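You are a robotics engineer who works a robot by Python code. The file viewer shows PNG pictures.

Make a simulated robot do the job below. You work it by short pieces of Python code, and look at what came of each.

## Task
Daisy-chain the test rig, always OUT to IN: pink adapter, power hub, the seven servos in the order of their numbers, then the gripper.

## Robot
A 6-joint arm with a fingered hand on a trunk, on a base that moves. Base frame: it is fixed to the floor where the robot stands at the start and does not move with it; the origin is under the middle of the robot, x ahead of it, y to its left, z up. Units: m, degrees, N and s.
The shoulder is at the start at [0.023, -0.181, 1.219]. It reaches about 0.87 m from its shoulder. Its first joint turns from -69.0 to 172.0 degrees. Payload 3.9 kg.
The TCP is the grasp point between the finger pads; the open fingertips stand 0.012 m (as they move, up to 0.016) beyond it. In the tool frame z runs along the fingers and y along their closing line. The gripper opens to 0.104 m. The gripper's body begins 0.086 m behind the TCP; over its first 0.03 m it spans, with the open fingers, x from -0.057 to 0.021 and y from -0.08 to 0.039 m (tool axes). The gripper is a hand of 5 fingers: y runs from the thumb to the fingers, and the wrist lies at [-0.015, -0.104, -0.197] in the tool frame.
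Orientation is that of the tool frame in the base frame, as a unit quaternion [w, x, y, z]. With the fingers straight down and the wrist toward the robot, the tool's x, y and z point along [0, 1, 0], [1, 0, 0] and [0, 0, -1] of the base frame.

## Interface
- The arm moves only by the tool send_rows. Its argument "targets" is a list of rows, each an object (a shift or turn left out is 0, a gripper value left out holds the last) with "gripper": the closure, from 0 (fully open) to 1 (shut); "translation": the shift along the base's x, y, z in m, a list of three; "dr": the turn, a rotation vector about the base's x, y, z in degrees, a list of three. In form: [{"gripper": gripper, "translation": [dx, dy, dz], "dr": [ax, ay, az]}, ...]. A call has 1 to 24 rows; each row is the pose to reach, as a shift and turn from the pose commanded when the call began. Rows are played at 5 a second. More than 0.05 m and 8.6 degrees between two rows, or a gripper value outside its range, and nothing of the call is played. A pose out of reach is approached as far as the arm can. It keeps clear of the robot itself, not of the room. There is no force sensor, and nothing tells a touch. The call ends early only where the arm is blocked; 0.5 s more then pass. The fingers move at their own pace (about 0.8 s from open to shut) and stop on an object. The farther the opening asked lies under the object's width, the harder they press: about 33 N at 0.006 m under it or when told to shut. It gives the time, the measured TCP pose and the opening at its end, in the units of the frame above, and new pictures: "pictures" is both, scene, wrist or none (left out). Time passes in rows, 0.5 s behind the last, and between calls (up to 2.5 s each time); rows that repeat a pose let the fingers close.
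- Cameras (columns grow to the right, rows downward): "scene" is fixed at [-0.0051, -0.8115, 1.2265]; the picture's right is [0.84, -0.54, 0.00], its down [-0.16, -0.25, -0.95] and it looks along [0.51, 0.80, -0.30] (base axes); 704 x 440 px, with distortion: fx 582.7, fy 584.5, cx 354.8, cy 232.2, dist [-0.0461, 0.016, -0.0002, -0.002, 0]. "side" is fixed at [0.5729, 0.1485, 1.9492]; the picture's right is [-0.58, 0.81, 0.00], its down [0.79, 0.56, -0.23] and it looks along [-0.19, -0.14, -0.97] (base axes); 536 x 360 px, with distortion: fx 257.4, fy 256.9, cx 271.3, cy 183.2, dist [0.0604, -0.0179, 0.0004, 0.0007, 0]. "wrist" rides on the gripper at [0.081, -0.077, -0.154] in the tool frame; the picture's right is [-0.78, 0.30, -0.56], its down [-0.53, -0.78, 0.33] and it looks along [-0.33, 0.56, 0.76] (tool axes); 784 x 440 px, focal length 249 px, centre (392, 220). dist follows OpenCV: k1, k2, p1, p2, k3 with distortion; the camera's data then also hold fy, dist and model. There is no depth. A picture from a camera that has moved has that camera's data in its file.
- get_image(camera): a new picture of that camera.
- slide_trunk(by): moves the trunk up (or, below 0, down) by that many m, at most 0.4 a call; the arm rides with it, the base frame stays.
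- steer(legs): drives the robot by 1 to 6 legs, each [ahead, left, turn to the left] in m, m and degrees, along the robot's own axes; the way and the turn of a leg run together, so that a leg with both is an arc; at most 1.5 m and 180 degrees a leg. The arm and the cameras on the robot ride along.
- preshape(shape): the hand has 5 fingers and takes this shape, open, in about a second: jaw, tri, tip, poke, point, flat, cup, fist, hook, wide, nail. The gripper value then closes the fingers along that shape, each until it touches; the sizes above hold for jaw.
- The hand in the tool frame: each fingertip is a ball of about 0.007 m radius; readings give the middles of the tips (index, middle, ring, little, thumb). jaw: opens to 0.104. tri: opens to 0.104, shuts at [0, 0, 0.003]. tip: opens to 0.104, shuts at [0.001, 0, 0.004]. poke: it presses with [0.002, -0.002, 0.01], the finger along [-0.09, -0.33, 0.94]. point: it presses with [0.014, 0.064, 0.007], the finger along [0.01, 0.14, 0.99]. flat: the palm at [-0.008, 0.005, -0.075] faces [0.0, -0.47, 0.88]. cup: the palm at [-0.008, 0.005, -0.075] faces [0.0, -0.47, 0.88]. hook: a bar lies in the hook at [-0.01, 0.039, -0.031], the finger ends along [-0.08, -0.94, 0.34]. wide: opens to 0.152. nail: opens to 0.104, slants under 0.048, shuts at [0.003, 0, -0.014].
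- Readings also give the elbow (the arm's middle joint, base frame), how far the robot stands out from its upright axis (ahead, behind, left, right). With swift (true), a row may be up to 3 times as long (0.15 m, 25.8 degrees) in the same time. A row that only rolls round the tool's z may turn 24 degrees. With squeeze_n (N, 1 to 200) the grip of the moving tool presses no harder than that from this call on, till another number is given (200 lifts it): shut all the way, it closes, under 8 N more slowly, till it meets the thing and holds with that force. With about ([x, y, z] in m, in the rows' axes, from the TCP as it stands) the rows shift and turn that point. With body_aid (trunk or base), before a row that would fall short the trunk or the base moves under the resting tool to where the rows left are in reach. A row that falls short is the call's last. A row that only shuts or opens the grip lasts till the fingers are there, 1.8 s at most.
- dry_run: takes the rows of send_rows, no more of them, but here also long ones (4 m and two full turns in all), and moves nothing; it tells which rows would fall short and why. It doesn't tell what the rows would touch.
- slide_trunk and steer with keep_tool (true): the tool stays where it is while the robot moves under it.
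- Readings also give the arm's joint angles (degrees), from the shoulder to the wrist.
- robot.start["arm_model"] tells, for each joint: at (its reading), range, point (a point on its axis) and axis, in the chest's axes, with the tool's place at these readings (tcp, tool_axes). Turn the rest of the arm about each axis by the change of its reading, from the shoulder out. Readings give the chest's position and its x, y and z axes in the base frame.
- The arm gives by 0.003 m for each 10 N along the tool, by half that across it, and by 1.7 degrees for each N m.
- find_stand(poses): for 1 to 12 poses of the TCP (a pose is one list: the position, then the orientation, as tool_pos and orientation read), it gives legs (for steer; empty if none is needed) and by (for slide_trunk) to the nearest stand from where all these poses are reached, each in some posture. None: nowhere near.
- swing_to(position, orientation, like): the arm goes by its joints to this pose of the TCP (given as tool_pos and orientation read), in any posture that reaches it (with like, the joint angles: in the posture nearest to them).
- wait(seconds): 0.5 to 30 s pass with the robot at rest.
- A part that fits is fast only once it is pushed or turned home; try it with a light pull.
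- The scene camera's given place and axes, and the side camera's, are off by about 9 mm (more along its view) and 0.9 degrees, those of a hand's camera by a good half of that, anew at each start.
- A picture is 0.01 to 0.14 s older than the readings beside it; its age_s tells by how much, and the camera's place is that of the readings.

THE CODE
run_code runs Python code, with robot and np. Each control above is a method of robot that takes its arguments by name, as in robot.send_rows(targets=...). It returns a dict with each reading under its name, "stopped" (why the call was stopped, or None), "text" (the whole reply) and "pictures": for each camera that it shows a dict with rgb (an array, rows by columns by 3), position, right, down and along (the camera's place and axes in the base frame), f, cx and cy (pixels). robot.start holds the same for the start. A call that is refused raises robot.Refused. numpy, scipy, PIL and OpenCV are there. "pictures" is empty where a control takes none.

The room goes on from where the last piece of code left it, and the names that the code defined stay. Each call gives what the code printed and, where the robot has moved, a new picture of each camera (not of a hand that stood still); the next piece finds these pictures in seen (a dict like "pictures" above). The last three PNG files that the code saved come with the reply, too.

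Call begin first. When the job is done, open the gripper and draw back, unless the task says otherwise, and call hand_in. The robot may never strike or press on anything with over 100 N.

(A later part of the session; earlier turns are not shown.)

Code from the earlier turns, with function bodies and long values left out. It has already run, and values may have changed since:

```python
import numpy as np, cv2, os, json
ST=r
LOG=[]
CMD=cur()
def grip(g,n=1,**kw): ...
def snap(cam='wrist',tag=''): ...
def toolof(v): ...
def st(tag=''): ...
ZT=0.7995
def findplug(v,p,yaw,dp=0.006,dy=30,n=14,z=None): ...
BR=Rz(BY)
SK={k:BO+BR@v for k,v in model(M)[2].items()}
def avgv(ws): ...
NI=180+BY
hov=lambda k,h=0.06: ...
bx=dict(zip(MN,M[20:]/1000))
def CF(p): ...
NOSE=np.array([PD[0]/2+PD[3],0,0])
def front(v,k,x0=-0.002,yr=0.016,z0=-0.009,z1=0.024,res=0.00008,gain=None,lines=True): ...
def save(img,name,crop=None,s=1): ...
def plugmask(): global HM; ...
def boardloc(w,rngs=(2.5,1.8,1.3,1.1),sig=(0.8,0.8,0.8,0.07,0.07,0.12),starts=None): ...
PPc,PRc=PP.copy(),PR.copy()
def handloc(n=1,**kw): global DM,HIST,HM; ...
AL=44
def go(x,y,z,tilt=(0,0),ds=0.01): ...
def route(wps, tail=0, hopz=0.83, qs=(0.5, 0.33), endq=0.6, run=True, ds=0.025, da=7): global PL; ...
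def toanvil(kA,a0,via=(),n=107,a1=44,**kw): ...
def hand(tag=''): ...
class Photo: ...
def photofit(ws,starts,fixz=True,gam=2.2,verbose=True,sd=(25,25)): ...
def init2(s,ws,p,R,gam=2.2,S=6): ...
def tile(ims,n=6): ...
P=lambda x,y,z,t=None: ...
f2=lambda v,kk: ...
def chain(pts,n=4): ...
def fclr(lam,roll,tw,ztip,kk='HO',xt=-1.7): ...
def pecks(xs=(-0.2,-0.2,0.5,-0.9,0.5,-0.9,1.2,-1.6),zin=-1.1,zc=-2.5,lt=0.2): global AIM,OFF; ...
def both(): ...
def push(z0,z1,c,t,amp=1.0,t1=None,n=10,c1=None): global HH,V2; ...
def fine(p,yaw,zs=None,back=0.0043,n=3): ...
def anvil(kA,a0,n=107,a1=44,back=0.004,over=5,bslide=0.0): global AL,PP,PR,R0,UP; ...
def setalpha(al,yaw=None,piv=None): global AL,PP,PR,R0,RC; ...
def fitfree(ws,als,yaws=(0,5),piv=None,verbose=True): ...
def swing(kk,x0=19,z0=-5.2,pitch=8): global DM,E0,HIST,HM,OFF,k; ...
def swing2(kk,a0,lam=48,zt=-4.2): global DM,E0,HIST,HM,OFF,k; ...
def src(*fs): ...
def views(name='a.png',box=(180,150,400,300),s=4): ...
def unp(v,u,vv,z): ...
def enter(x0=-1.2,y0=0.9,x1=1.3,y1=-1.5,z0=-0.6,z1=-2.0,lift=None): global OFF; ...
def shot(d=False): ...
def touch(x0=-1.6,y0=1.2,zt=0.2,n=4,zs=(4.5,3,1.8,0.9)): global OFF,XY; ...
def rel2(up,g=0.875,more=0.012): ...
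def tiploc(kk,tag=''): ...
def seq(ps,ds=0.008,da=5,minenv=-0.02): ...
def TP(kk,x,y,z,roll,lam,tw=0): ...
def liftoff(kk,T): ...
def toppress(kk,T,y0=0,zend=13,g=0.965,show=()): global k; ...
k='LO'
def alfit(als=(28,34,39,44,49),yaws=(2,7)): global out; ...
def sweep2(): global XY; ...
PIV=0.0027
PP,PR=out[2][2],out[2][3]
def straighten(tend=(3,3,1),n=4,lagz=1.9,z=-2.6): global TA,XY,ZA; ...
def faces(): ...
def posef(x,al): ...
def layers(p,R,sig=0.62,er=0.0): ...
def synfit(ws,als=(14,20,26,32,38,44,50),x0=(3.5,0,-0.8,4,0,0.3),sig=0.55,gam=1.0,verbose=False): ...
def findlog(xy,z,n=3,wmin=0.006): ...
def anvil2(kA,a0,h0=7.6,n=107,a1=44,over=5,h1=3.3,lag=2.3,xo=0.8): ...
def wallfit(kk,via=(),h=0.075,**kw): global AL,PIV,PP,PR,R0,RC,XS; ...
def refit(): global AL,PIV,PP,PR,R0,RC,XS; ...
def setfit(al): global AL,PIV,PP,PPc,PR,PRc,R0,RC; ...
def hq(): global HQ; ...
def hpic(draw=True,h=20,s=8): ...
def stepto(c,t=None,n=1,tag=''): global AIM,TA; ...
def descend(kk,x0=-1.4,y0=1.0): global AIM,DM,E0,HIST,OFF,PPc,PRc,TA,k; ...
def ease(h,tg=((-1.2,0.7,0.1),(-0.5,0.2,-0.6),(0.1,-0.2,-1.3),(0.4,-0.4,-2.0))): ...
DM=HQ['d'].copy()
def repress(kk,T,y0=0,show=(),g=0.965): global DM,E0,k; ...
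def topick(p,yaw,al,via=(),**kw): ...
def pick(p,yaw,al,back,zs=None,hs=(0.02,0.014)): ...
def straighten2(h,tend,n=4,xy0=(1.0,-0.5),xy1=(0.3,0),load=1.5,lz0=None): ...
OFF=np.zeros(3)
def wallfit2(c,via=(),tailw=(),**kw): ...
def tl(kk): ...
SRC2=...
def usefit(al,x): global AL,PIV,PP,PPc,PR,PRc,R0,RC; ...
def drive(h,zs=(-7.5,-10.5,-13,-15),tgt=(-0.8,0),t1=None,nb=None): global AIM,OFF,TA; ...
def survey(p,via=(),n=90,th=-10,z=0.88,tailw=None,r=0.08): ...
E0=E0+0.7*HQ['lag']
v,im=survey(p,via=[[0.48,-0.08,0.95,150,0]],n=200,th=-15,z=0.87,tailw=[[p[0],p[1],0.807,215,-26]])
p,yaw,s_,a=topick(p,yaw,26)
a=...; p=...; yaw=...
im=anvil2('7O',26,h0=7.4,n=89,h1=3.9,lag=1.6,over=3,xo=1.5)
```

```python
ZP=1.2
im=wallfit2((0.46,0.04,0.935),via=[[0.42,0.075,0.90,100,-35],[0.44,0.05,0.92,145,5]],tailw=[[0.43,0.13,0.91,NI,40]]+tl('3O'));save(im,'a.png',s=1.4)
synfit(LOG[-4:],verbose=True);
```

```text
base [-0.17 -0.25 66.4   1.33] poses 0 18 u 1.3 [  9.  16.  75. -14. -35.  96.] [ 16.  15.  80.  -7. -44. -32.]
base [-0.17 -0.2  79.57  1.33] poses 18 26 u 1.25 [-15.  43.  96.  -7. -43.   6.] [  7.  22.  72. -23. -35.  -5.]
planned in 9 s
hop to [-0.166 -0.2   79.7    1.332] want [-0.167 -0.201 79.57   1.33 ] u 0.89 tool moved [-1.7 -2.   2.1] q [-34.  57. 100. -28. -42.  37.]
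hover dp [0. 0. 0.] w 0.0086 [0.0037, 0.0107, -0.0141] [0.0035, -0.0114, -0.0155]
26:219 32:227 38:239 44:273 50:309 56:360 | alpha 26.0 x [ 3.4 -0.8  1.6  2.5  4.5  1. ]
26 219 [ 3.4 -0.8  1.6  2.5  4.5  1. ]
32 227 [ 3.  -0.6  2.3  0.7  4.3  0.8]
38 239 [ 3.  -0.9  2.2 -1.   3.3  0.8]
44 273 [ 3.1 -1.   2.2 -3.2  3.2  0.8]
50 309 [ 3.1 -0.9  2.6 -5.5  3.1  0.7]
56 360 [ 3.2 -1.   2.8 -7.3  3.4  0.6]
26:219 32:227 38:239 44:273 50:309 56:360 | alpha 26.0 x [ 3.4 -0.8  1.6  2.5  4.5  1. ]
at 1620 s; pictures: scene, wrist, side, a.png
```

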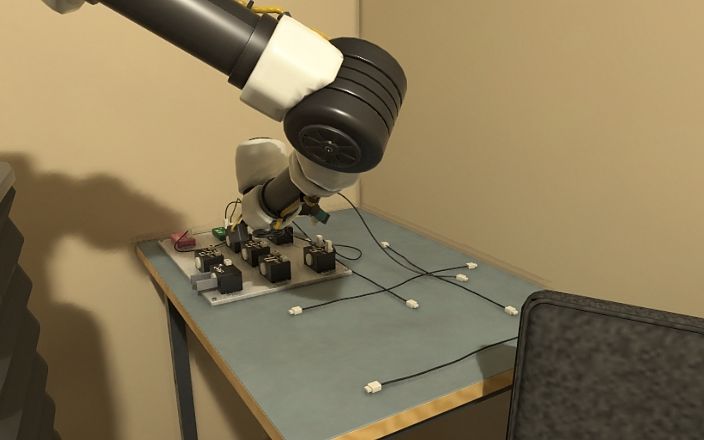

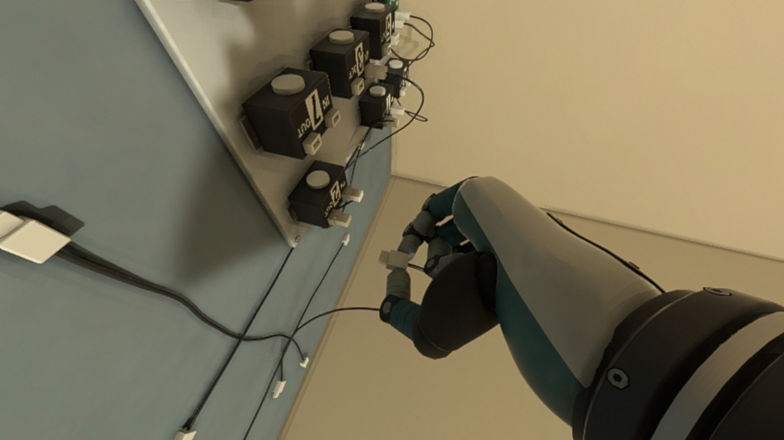

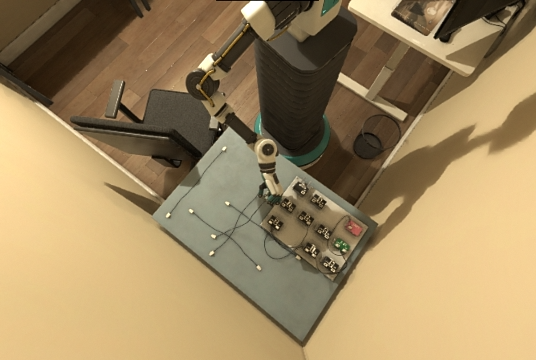

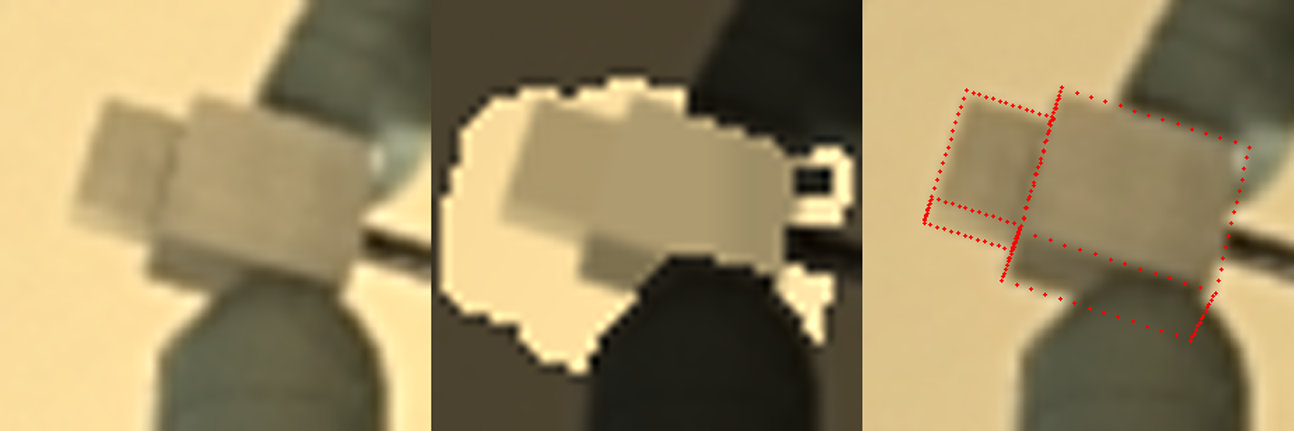

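```python
def swing3(kk,a1=44,sq=6):
    global k,E0,DM,AIM,TA,OFF,PPc,PRc
    k=kk;da=a1-AL;T=(0,da/2,0);L=13.5+PIV*1000;xf=6.7;x1=xf-np.radians(da)*(L-1.5);E0=np.zeros(3);OFF=np.zeros(3)
    go(11,0,22,T,ds=0.015);tp_,tR_,v2=handloc(2);E0=(tp_-CMD[0])@BR*1000;DM=np.r_[(tp_-toolof(LOG[-1])[0])*1000,0,0,0];PPc,PRc=PP,PR;plugmask()
    AIM=np.array([11,0,22.])+E0;TA=T;h=stepto([11,0,4],n=4);h=stepto(AIM+np.array([10,0,-3.4])-h,n=3);ims=[hpic()];grip(1.0,2,squeeze_n=sq)
    for i in range(10):
        if h[0]<x1+0.35: break
        h=stepto(AIM+[-np.clip(h[0]-x1,0.6,2.0),-0.5*h[1],0.5*(-3.4-h[2])],n=2)
    ims.append(hpic());grip(1.0,2,squeeze_n=12);stepto(AIM+[4,0,0],n=2);stepto(AIM+[1,0,22],n=4);return np.hstack(ims)
usefit(29,(3.2,-0.7,2.0,1.6,4.4,0.9))
route([[*(hov('7O',0.02)+[0.012,0,0]),NI,53],[*(hov('7O',-0.005)+[0.012,0,0]),NI,53],[*hov('7O',-0.005),NI,53]],tail=2,hopz=0.86)
im=swing3('7O');save(im,'a.png',s=1.3)
ZP=1.2;im=wallfit2((0.44,0.06,0.935),tailw=[[0.43,0.13,0.91,NI,40]]+tl('3O'));save(im,'b.png',s=1.4)
```

```text
same stand, u 0.95
planned in 0 s
loc e [ 0.1  1.2 -1.6] d [ 0.4 -0.1  1.1  0.1  0.1  0.1] (88, 109, array([0.16, 0.22, 0.14, 0.08, 0.08, 0.08]))
 aim [11.  0.  4.] hand [11.01 -1.12  5.26] lag [ 0.1 -1.1  1.1] 55 0.0086
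 aim [10.   1.1 -4.7] hand [ 9.52  0.61 -4.26] lag [-0.4 -0.5  0.3] 45 0.0086
 aim [ 8.   0.8 -4.2] hand [ 7.59 -0.58 -3.84] lag [-0.3 -1.4  0.3] 43 0.0086
 aim [ 6.   1.1 -4. ] hand [ 6.2   0.4  -3.77] lag [ 0.3 -0.7  0.1] 43 0.0086
 aim [ 4.   0.9 -3.8] hand [ 4.36  0.72 -3.15] lag [ 0.4 -0.1  0.5] 44 0.0086
 aim [ 2.3  0.5 -3.9] hand [ 3.02  0.38 -3.16] lag [ 0.7 -0.2  0.7] 40 0.0087
 aim [ 6.3  0.5 -3.9] hand [ 5.86  0.36 -3.28] lag [-0.4 -0.1  0.5] 46 0.0085
 aim [ 7.3  0.5 18.1] hand [ 7.24 -0.13 18.87] lag [-0.  -0.7  0.7] 85 0.0085
same stand, u 1.17
planned in 0 s
hover dp [-1.3  1.9 -1.9] w 0.0085 [0.0044, 0.011, -0.0146] [0.002, -0.011, -0.0167]
26:246 32:235 38:244 44:272 50:297 56:329 | alpha 32.3 x [ 2.9 -0.7  1.7  5.8  3.7  0.9]
at 1633 s; pictures: scene, wrist, side, a.png, b.png
```

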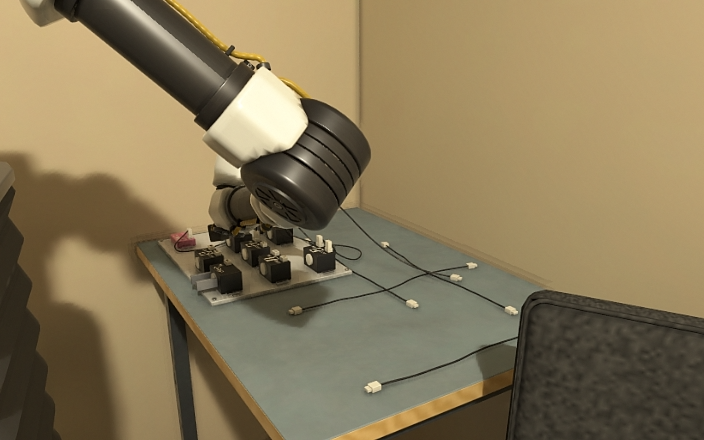

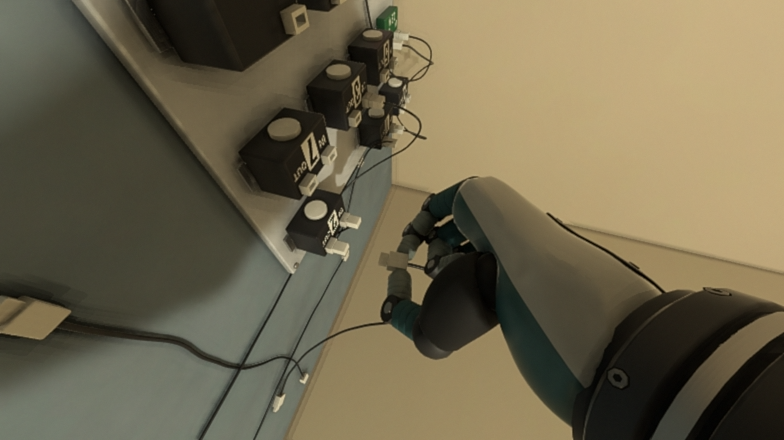

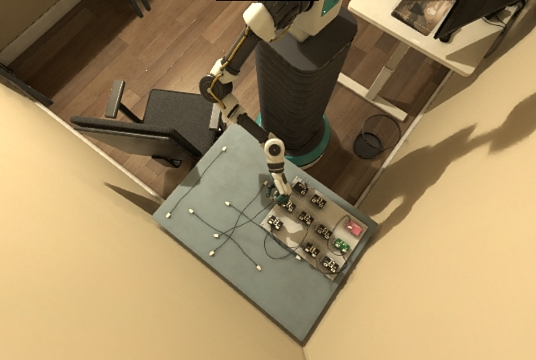

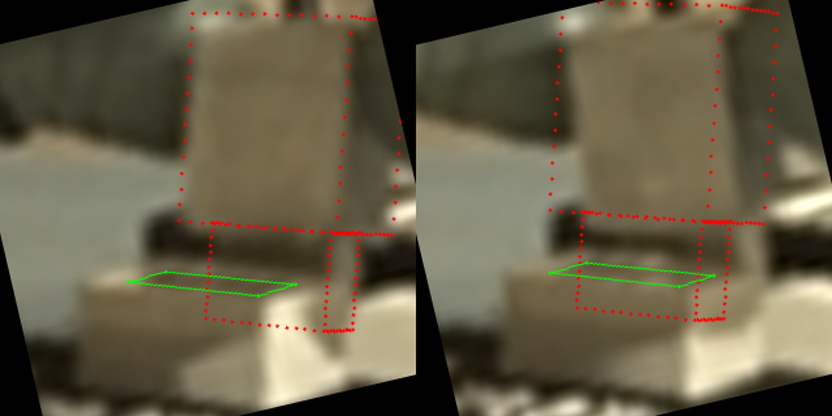

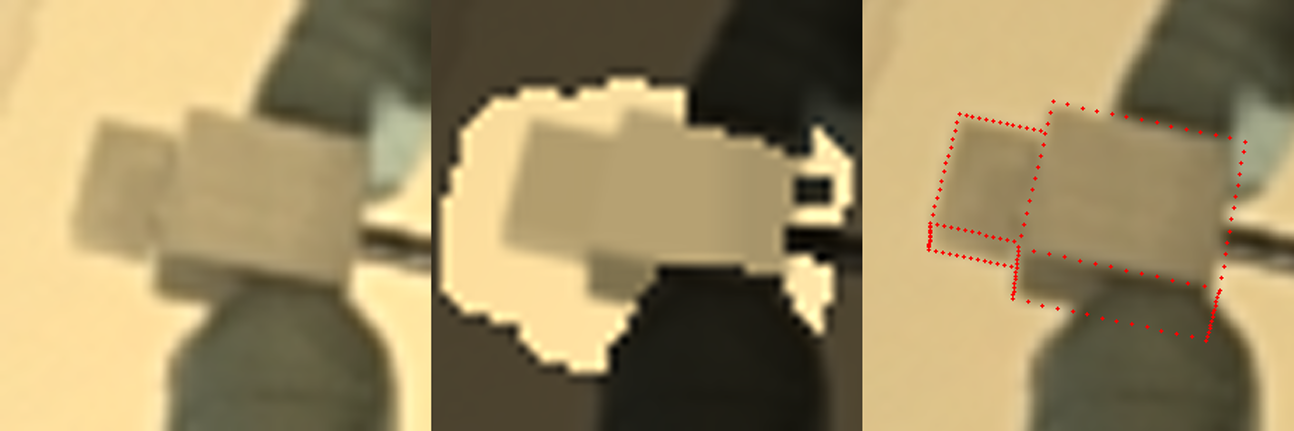

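```python
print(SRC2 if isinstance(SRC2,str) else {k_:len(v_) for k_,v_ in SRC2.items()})
a=robot.get_image(camera='scene')['pictures']['scene']['rgb'];b=robot.get_image(camera='side')['pictures']['side']['rgb'];c=robot.get_image(camera='wrist')['pictures']['wrist']['rgb']
save(cv2.resize(a,None,fx=2,fy=2,interpolation=cv2.INTER_CUBIC),'a.png');save(cv2.resize(b,None,fx=2,fy=2,interpolation=cv2.INTER_CUBIC),'b.png');save(cv2.resize(c,None,fx=2,fy=2,interpolation=cv2.INTER_CUBIC),'c.png')
```

```text
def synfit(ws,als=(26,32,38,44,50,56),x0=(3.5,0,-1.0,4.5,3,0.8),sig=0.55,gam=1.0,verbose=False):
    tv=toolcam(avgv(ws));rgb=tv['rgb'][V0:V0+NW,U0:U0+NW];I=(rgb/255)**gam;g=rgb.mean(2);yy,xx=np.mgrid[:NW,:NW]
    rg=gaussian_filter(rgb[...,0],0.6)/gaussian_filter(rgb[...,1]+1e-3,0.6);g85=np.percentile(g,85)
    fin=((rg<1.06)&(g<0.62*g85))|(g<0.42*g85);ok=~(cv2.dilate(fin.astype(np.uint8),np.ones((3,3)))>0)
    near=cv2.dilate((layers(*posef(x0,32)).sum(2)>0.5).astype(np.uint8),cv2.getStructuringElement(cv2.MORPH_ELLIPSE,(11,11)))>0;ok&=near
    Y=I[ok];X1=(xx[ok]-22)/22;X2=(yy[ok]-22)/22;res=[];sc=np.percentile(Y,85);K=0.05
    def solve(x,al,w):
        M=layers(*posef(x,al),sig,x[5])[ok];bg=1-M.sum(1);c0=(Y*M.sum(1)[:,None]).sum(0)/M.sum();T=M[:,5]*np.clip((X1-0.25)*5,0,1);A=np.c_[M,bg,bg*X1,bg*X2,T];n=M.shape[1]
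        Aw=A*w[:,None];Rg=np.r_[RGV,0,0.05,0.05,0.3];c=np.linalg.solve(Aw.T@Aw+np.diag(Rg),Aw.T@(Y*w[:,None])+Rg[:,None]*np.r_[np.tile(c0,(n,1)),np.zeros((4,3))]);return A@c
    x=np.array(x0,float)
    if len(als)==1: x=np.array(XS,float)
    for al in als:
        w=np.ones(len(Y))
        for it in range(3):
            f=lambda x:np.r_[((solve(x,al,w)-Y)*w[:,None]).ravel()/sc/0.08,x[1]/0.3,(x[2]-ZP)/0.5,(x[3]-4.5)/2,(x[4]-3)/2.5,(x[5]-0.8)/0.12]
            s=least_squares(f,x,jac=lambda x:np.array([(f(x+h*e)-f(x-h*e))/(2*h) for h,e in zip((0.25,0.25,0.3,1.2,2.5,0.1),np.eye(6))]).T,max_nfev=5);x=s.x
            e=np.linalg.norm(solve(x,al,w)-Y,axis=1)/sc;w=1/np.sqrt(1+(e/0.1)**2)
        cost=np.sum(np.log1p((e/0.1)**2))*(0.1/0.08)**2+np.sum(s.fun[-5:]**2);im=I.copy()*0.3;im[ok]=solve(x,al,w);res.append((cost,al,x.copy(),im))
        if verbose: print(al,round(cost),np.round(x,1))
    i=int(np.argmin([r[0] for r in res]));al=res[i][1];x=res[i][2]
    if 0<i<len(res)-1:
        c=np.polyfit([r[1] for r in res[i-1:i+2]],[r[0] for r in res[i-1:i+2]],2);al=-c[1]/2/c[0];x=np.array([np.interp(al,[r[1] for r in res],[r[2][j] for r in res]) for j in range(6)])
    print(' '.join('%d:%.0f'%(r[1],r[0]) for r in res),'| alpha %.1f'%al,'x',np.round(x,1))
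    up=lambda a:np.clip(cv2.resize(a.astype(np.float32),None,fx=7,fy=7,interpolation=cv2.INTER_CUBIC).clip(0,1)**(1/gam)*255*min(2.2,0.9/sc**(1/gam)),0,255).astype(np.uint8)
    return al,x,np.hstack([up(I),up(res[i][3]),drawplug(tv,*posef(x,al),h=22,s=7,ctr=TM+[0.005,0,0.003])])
at 1633 s; pictures: a.png, b.png, c.png
```

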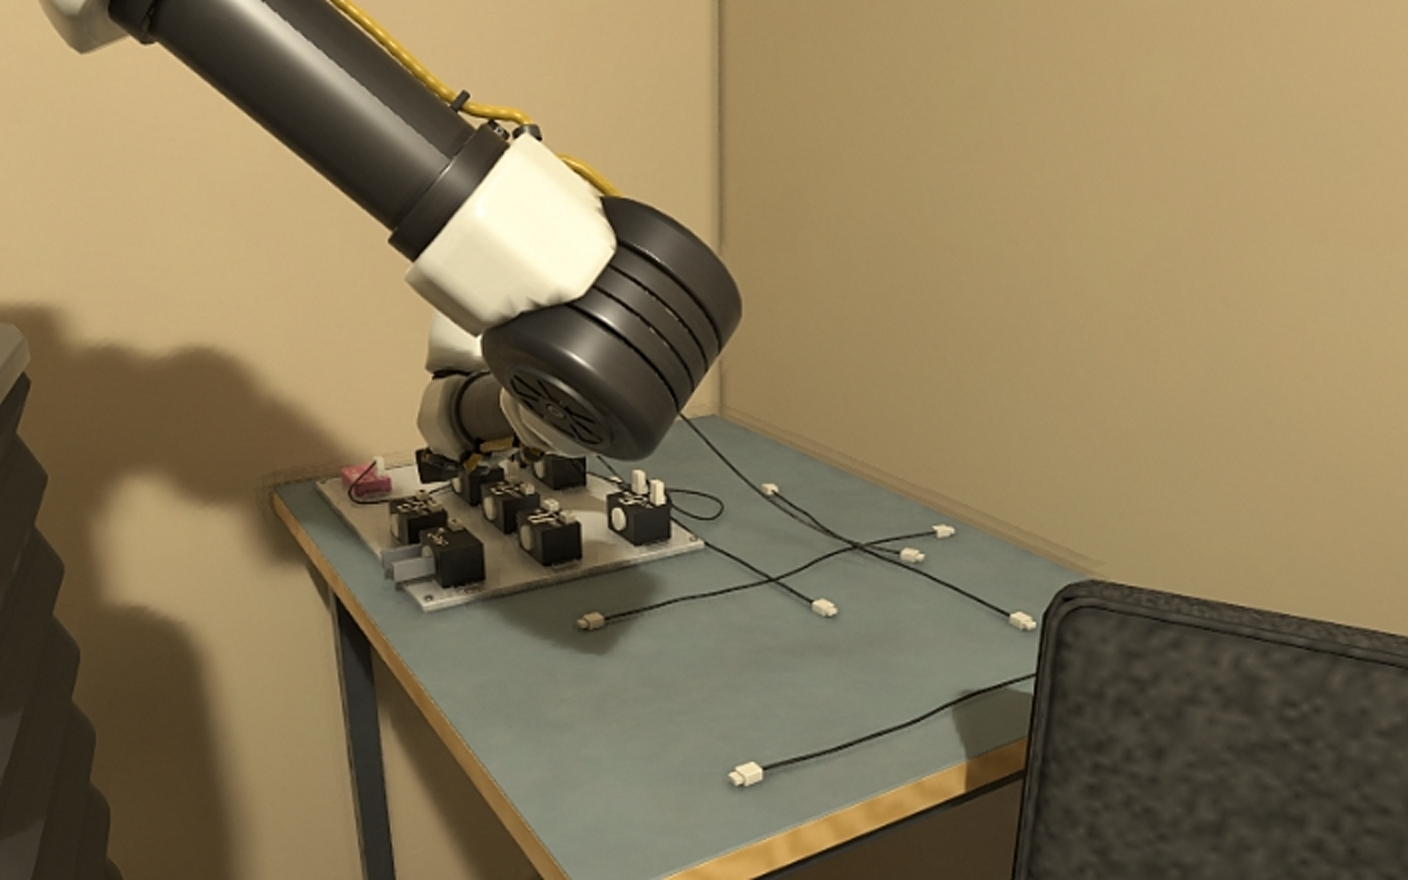

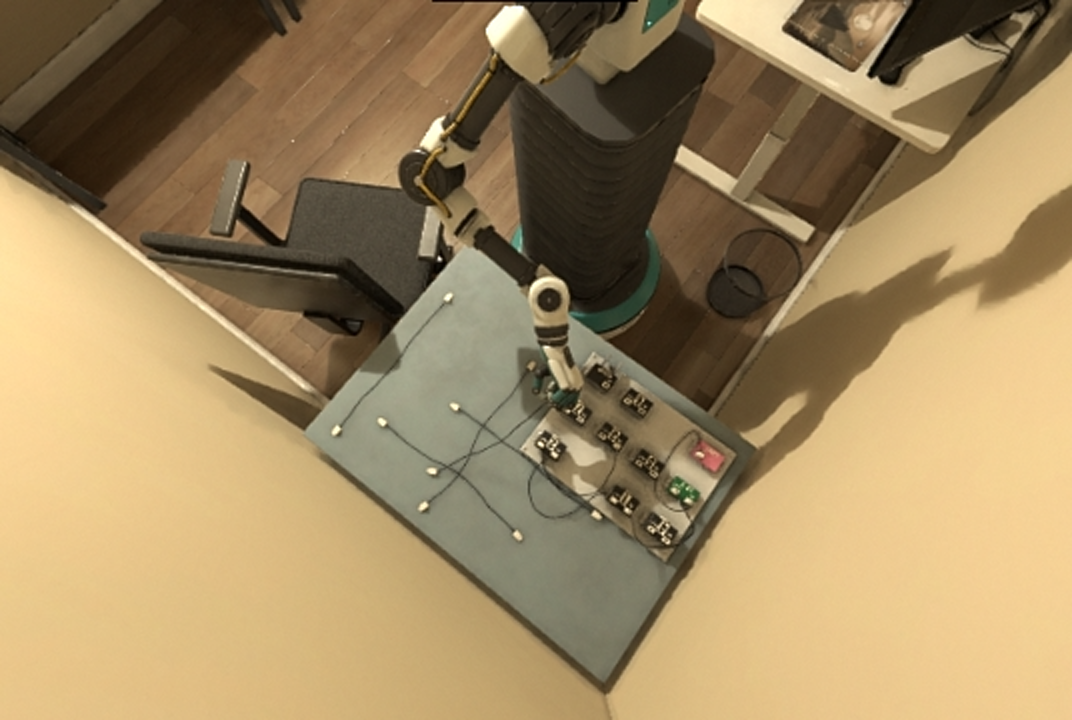

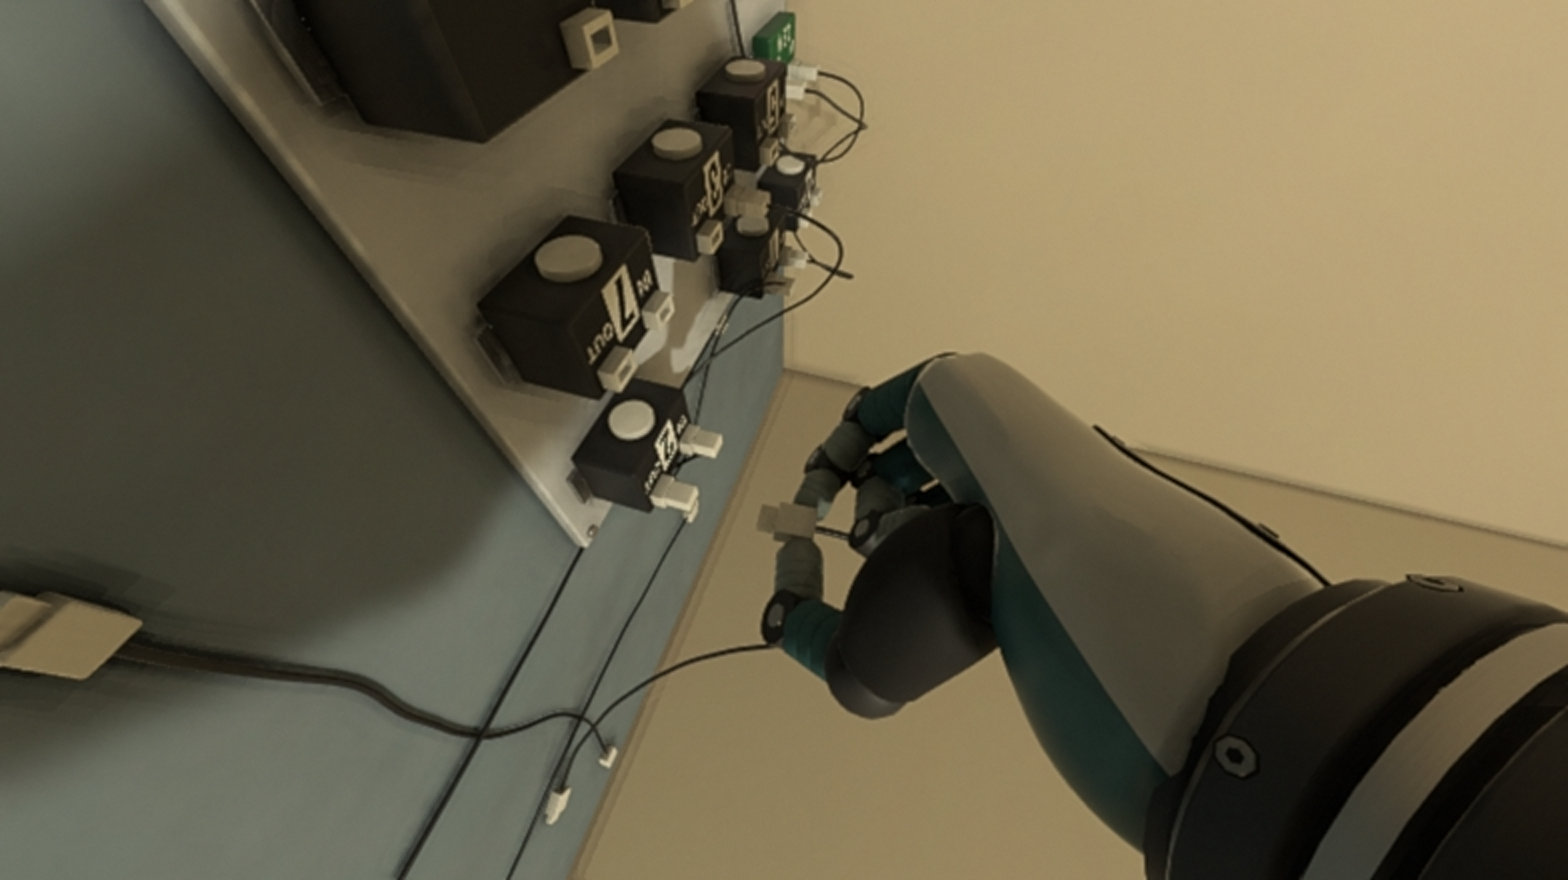

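```python
route([[*(hov('7O',0.02)+[0.012,0,0]),NI,53]],hopz=0.86)
a=swing3('7O',a1=51)
im=wallfit2((0.44,0.06,0.935),tailw=tl('3O'))
save(a,'a.png');save(im,'b.png')
```

```text
same stand, u 1.23
planned in 0 s
loc e [-1.   1.3 -1.3] d [ 0.6 -1.   0.5  0.1  0.  -0.1] (98, 124, array([0.19, 0.2 , 0.15, 0.07, 0.07, 0.08]))
 aim [11.  0.  4.] hand [12.03 -0.35  3.78] lag [ 1.1 -0.2 -0.3] 61 0.0085
 aim [ 9.   0.3 -3.2] hand [10.12 -0.02 -2.56] lag [ 1.2 -0.3  0.5] 47 0.0085
 aim [ 7.   0.4 -3.6] hand [ 9.18  0.59 -3.16] lag [2.2 0.4 0.4] 46 0.0086
 aim [ 5.   0.1 -3.7] hand [ 6.3   0.18 -3.32] lag [1.4 0.2 0.3] 50 0.0086
 aim [ 3.  -0.  -3.8] hand [ 4.5  -0.06 -3.75] lag [ 1.5  0.1 -0.1] 52 0.0086
 aim [ 1.   0.  -3.6] hand [ 3.22 -0.29 -3.3 ] lag [ 2.3 -0.2  0.2] 50 0.0087
 aim [-0.4  0.2 -3.6] hand [ 1.49 -0.17 -3.34] lag [ 1.9 -0.2  0.2] 53 0.0087
 aim [ 3.6  0.2 -3.6] hand [ 5.63 -0.24 -3.34] lag [ 2.1 -0.3  0.2] 49 0.0087
 aim [ 4.6  0.2 18.4] hand [ 5.94  0.06 18.17] lag [ 1.4  0.  -0.3] 92 0.0087
same stand, u 1.22
planned in 0 s
hover dp [-0.8  2.2 -0.9] w 0.0087 [0.0037, 0.0116, -0.0134] [0.002, -0.011, -0.0167]
26:321 32:280 38:242 44:220 50:213 56:228 | alpha 48.9 x [ 2.7 -0.3  1.6  4.9  3.1  0.9]
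at 1650 s; pictures: scene, wrist, side, a.png, b.png
```

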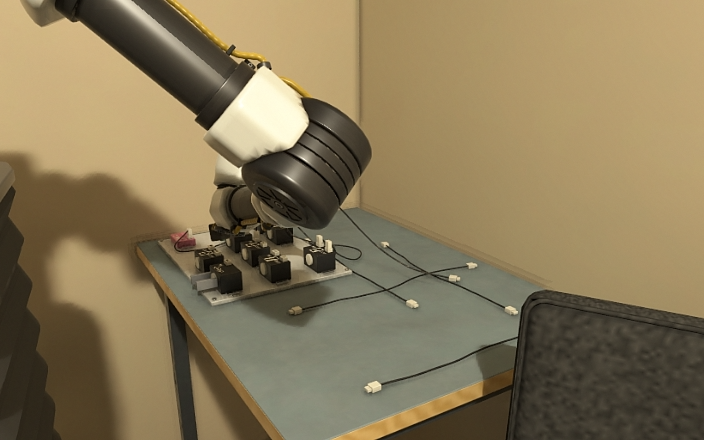

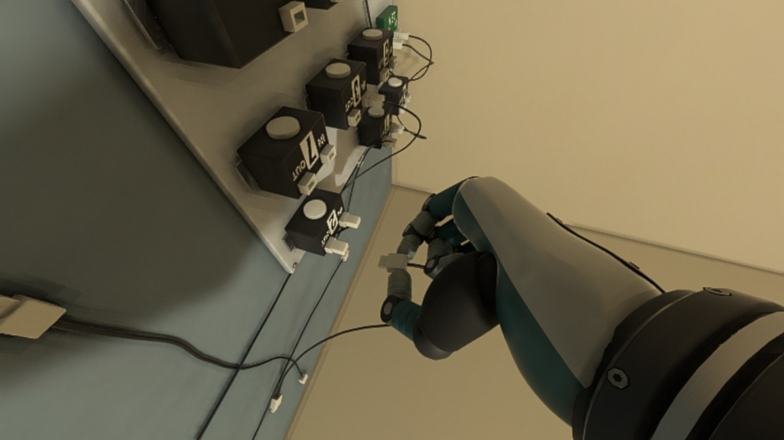

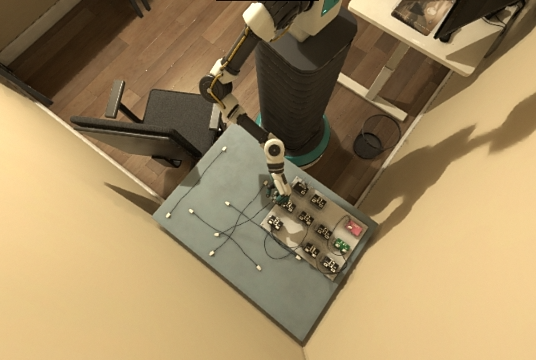

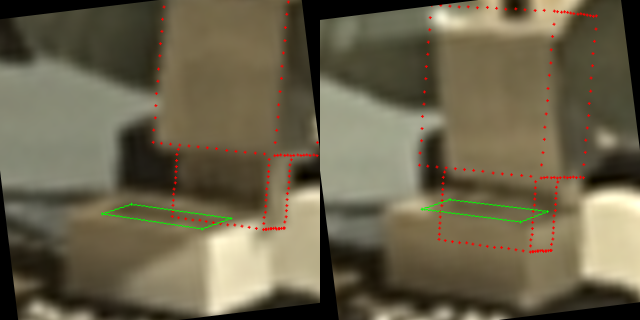

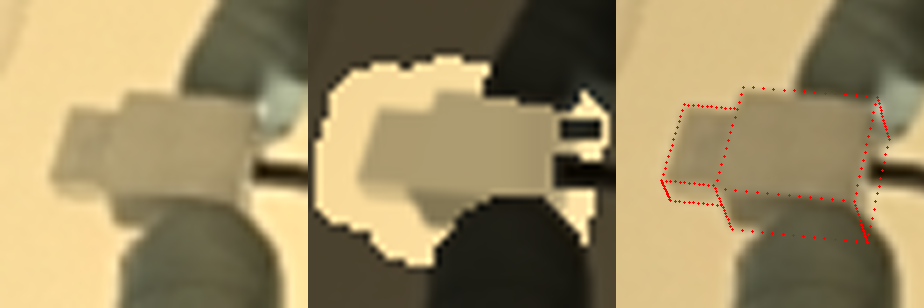

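```python
route([[0.43,0.13,0.91,NI,40]]+tl('3O'),tail=2,hopz=0.86)
TI=(6,18,3);h=descend('3O');save(np.hstack([hpic(),hpic(False),cv2.resize(f2(HQ['v'],'3O'),(353,320)),cv2.resize(f2(HQ['v'],'3I'),(353,320))]),'a.png')
```

```text
same stand, u 1.23
planned in 0 s
loc e [-0.7  0.7 -0.9] d [ 0.  -1.   0.1 -0.1 -0.1 -0. ] (90, 115, array([0.1 , 0.12, 0.13, 0.06, 0.11, 0.06]))
 aim [-1.4  1.   9. ] hand [-0.53  1.54  8.74] lag [ 0.9  0.5 -0.3] 99 0.0087
 aim [-2.1  0.6  5.9] hand [-1.17  0.62  6.1 ] lag [0.9 0.  0.2] 90 0.0087
 aim [-2.3  0.9  3.1] hand [-0.88  1.37  2.47] lag [ 1.4  0.5 -0.7] 96 0.0087
 aim [-2.7  0.6  2.5] hand [-1.16  1.23  2.02] lag [ 1.5  0.7 -0.5] 94 0.0087
at 1660 s; pictures: scene, wrist, side, a.png
```

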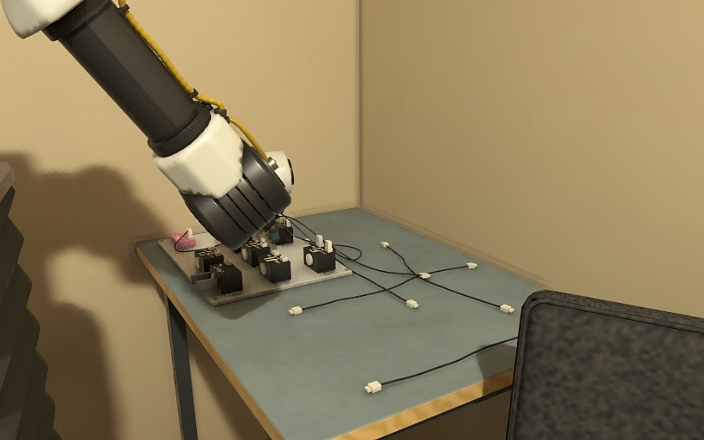

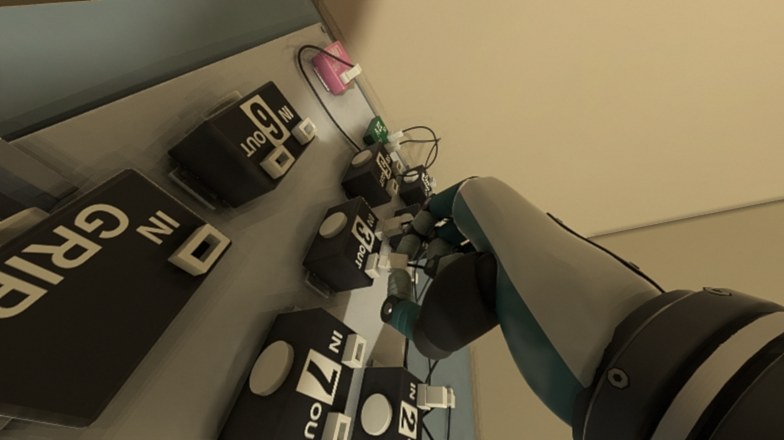

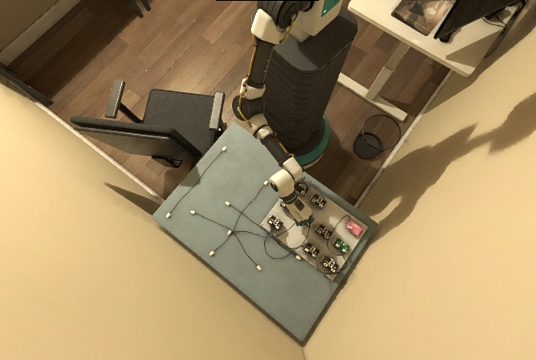

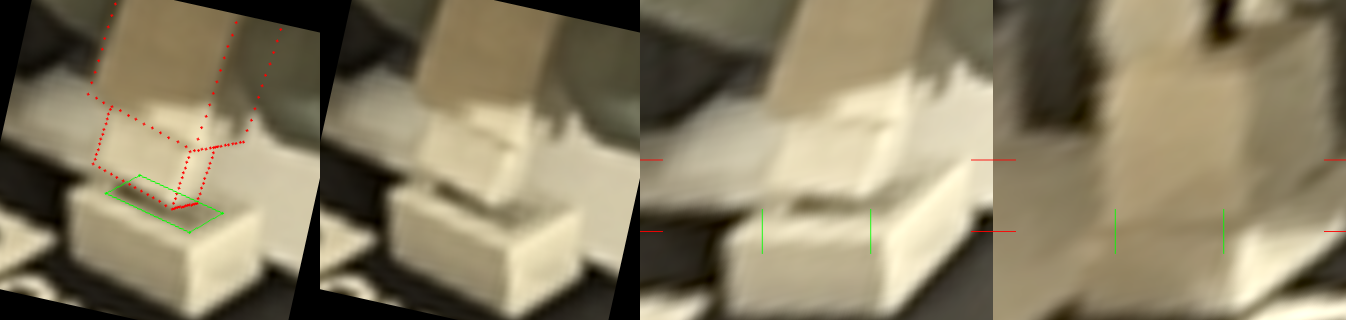

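```python
h,im=ease(h);save(im,'a.png')
```

```text
aim [-2.7  0.   0.5] hand [-1.83  0.05  0.08] lag [ 0.9  0.  -0.5] 82 0.0087
 aim [-1.8 -0.2 -0.1] hand [-1.32 -0.64  0.34] lag [ 0.5 -0.4  0.4] 96 0.0087
 aim [-0.9 -0.3 -0.8] hand [-0.28 -0.38 -0.01] lag [ 0.6 -0.1  0.8] 88 0.0087
 aim [-0.4 -0.4 -1.5] hand [ 0.56 -0.86 -0.95] lag [ 1.  -0.5  0.5] 90 0.0088
at 1662 s; pictures: scene, wrist, side, a.png
```

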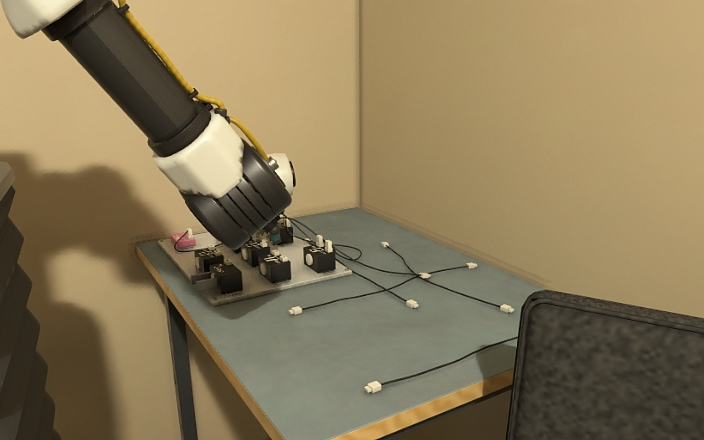

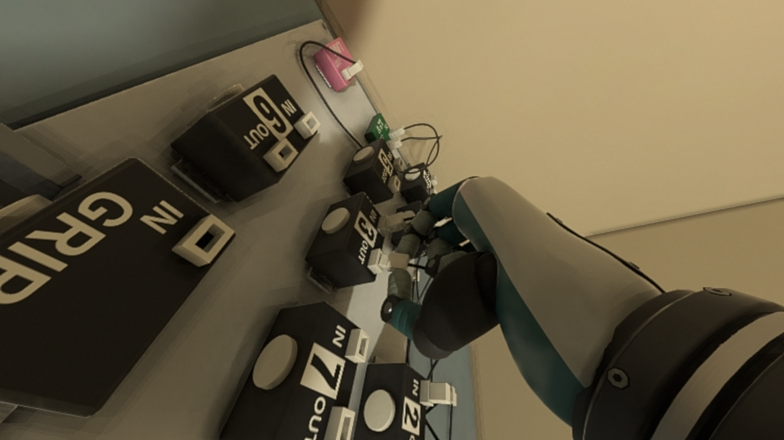

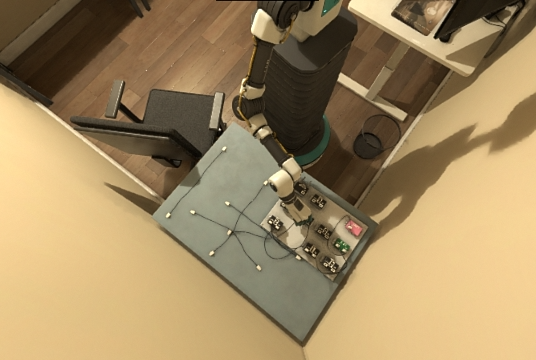

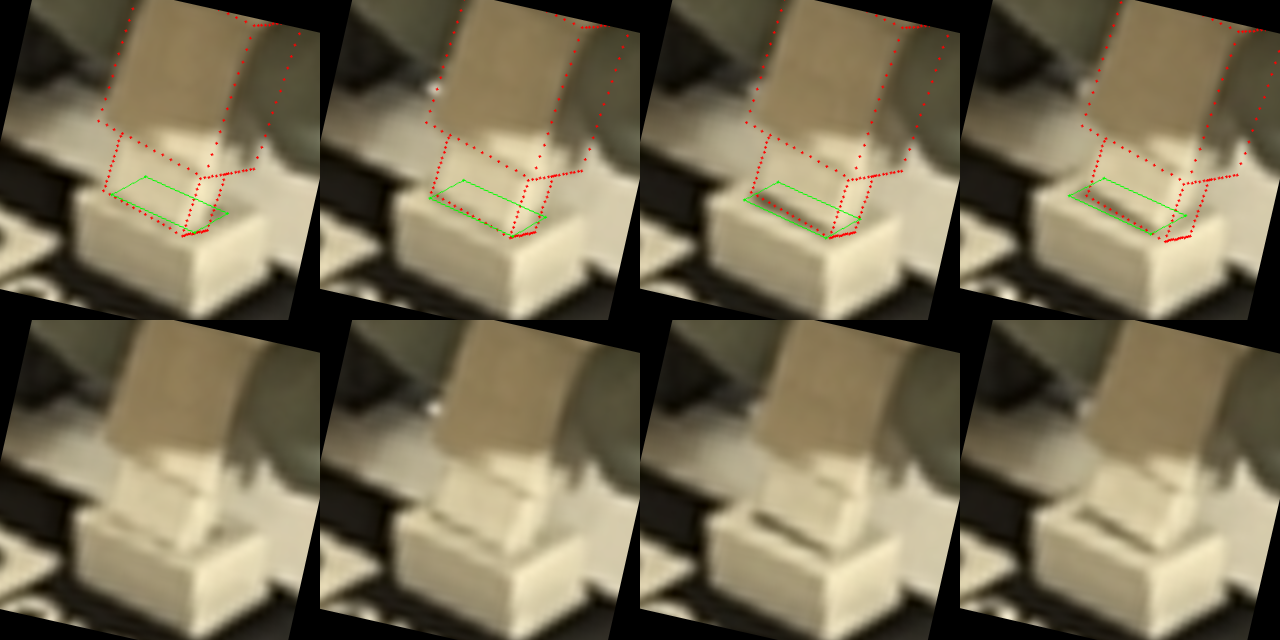

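```python
print(bx)
h,im=straighten2(h,(4,3,3),xy0=(0.3,0.1),xy1=(-0.2,0.2),lz0=-0.3);save(im,'a.png')
```

```text
{'ts': np.float64(0.8441225708715521), 'th': np.float64(0.821956135112533), 'tl': np.float64(0.8244313641284691), 'tg': np.float64(0.844033548210415), 'dx': np.float64(0.03895852736205135), 'dy': np.float64(0.05882759863704697), 'ox': np.float64(0.0108432759466865), 'hs': np.float64(0.01795785334337481), 'sx': np.float64(0.009586837152747213), 'sy': np.float64(0.014253918075470091), 'sh': np.float64(0.006685513097624448), 'hx': np.float64(0.004526140230823886), 'hy': np.float64(0.009767793099062795), 'l0': np.float64(-0.01729580989969196), 'l1': np.float64(0.0071593345909634456), 'ly': np.float64(0.008364152437026885), 'bx0': np.float64(-0.035460096722538706), 'bx1': np.float64(0.23282394762084477), 'by0': np.float64(-0.3311010773791035), 'by1': np.float64(0.04966761064488472), 'bz': np.float64(0.8066636808873744), 'lox': np.float64(0.0108432759466865)}
 aim [-0.7  0.6 -2.5] hand [ 0.76  0.13 -1.34] lag [ 1.4 -0.4  1.1] 95 0.0078
 aim [-0.9  0.6 -2.8] hand [ 0.6  -0.06 -1.25] lag [ 1.5 -0.6  1.5] 95 0.0076
 aim [-1.   0.6 -2.9] hand [ 0.34 -0.15 -1.29] lag [ 1.4 -0.7  1.6] 85 0.0077
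 aim [-1.3  0.8 -3. ] hand [ 0.44  0.39 -1.45] lag [ 1.8 -0.4  1.5] 86 0.0075
 aim [-1.8  0.7 -3.1] hand [-0.68  0.41 -1.16] lag [ 1.1 -0.3  1.9] 75 0.0074
at 1667 s; pictures: scene, wrist, side, a.png
```

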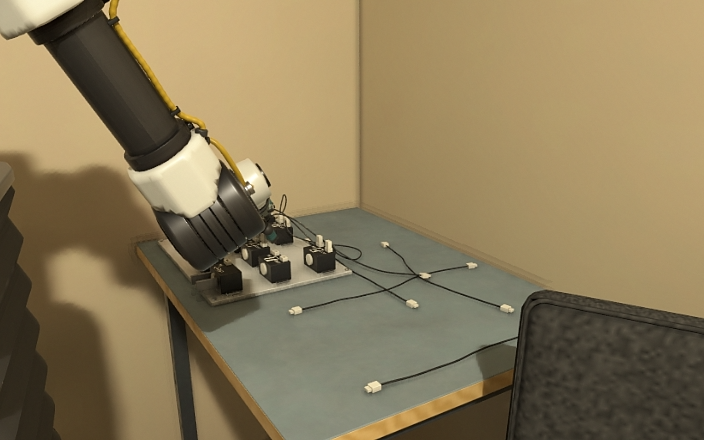

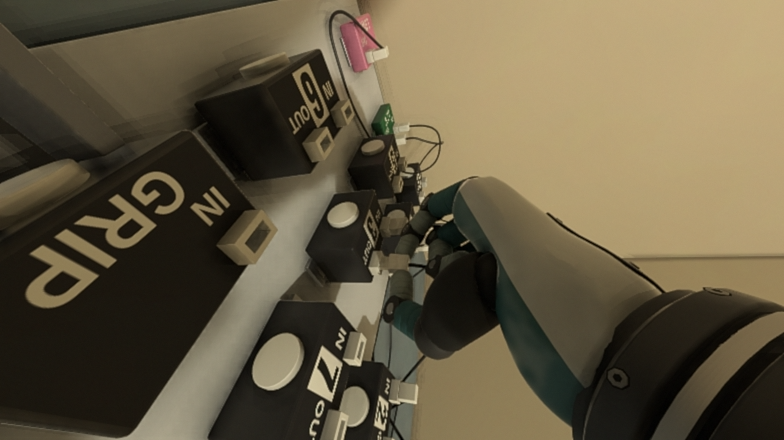

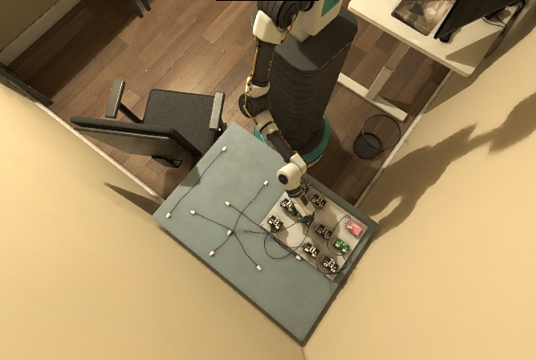

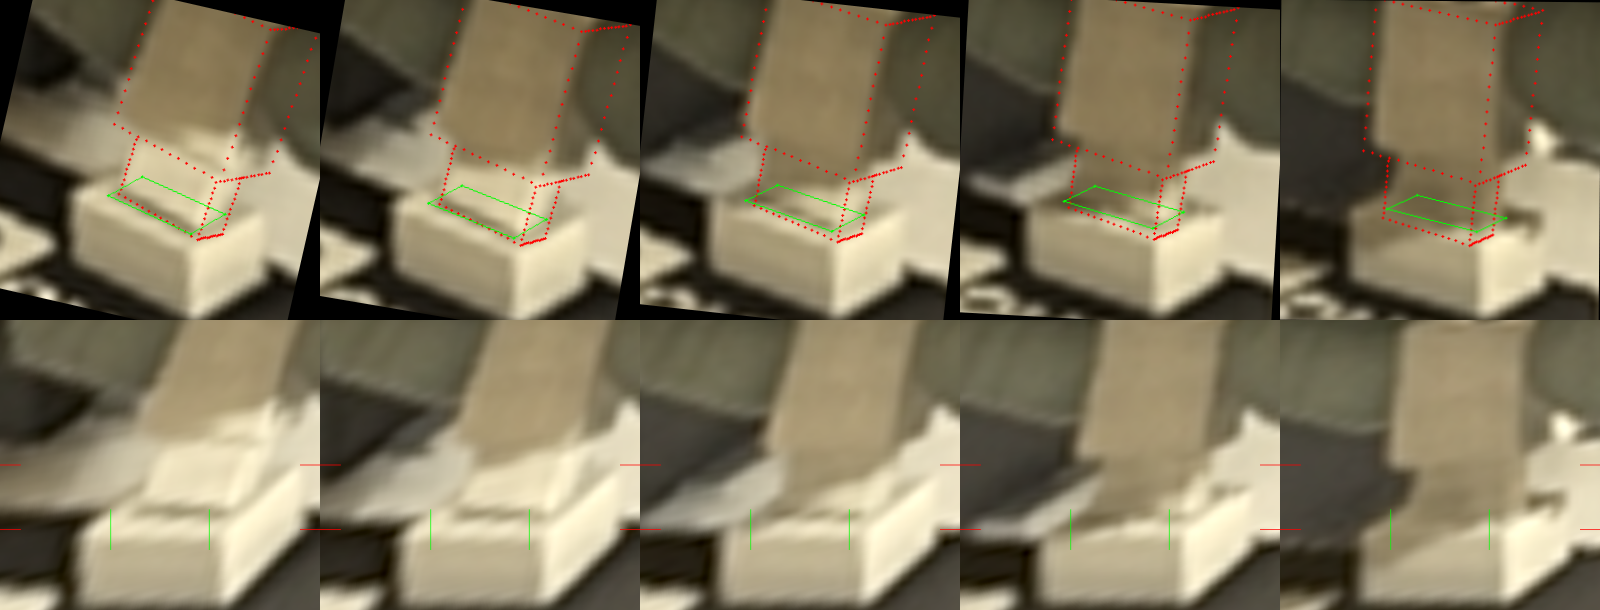

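```python
w=avgv([snap() for i in range(5)]);tp,tR,v2,d,info=boardloc(w,rngs=(3,2.2,1.6,1.2));HQ['v']=v2;HQ['tp']=tp;HQ['tR']=tR
print((tp+tR@(PP+PR@NOSE)-SK[k])@BR*1000,ST['grip_width'],np.round(np.array(ST['fingertips'])[[0,4]],4))
a=hpic(True,30,9);b=hpic(False,30,9);c=front(v2,'3O',x0=-0.002,yr=0.016,z0=-0.008,z1=0.024,res=0.00006)
save(np.hstack([a,b,cv2.resize(c,(540,540))]),'a.png');save(np.hstack([f2(v2,'3O'),f2(v2,'3I')]),'b.png')
```

```text
[-0.6632  0.404  -1.1642] 0.0074 [[ 0.0037  0.0116 -0.0134]
 [ 0.001  -0.0106 -0.016 ]]
at 1667 s; pictures: a.png, b.png
```

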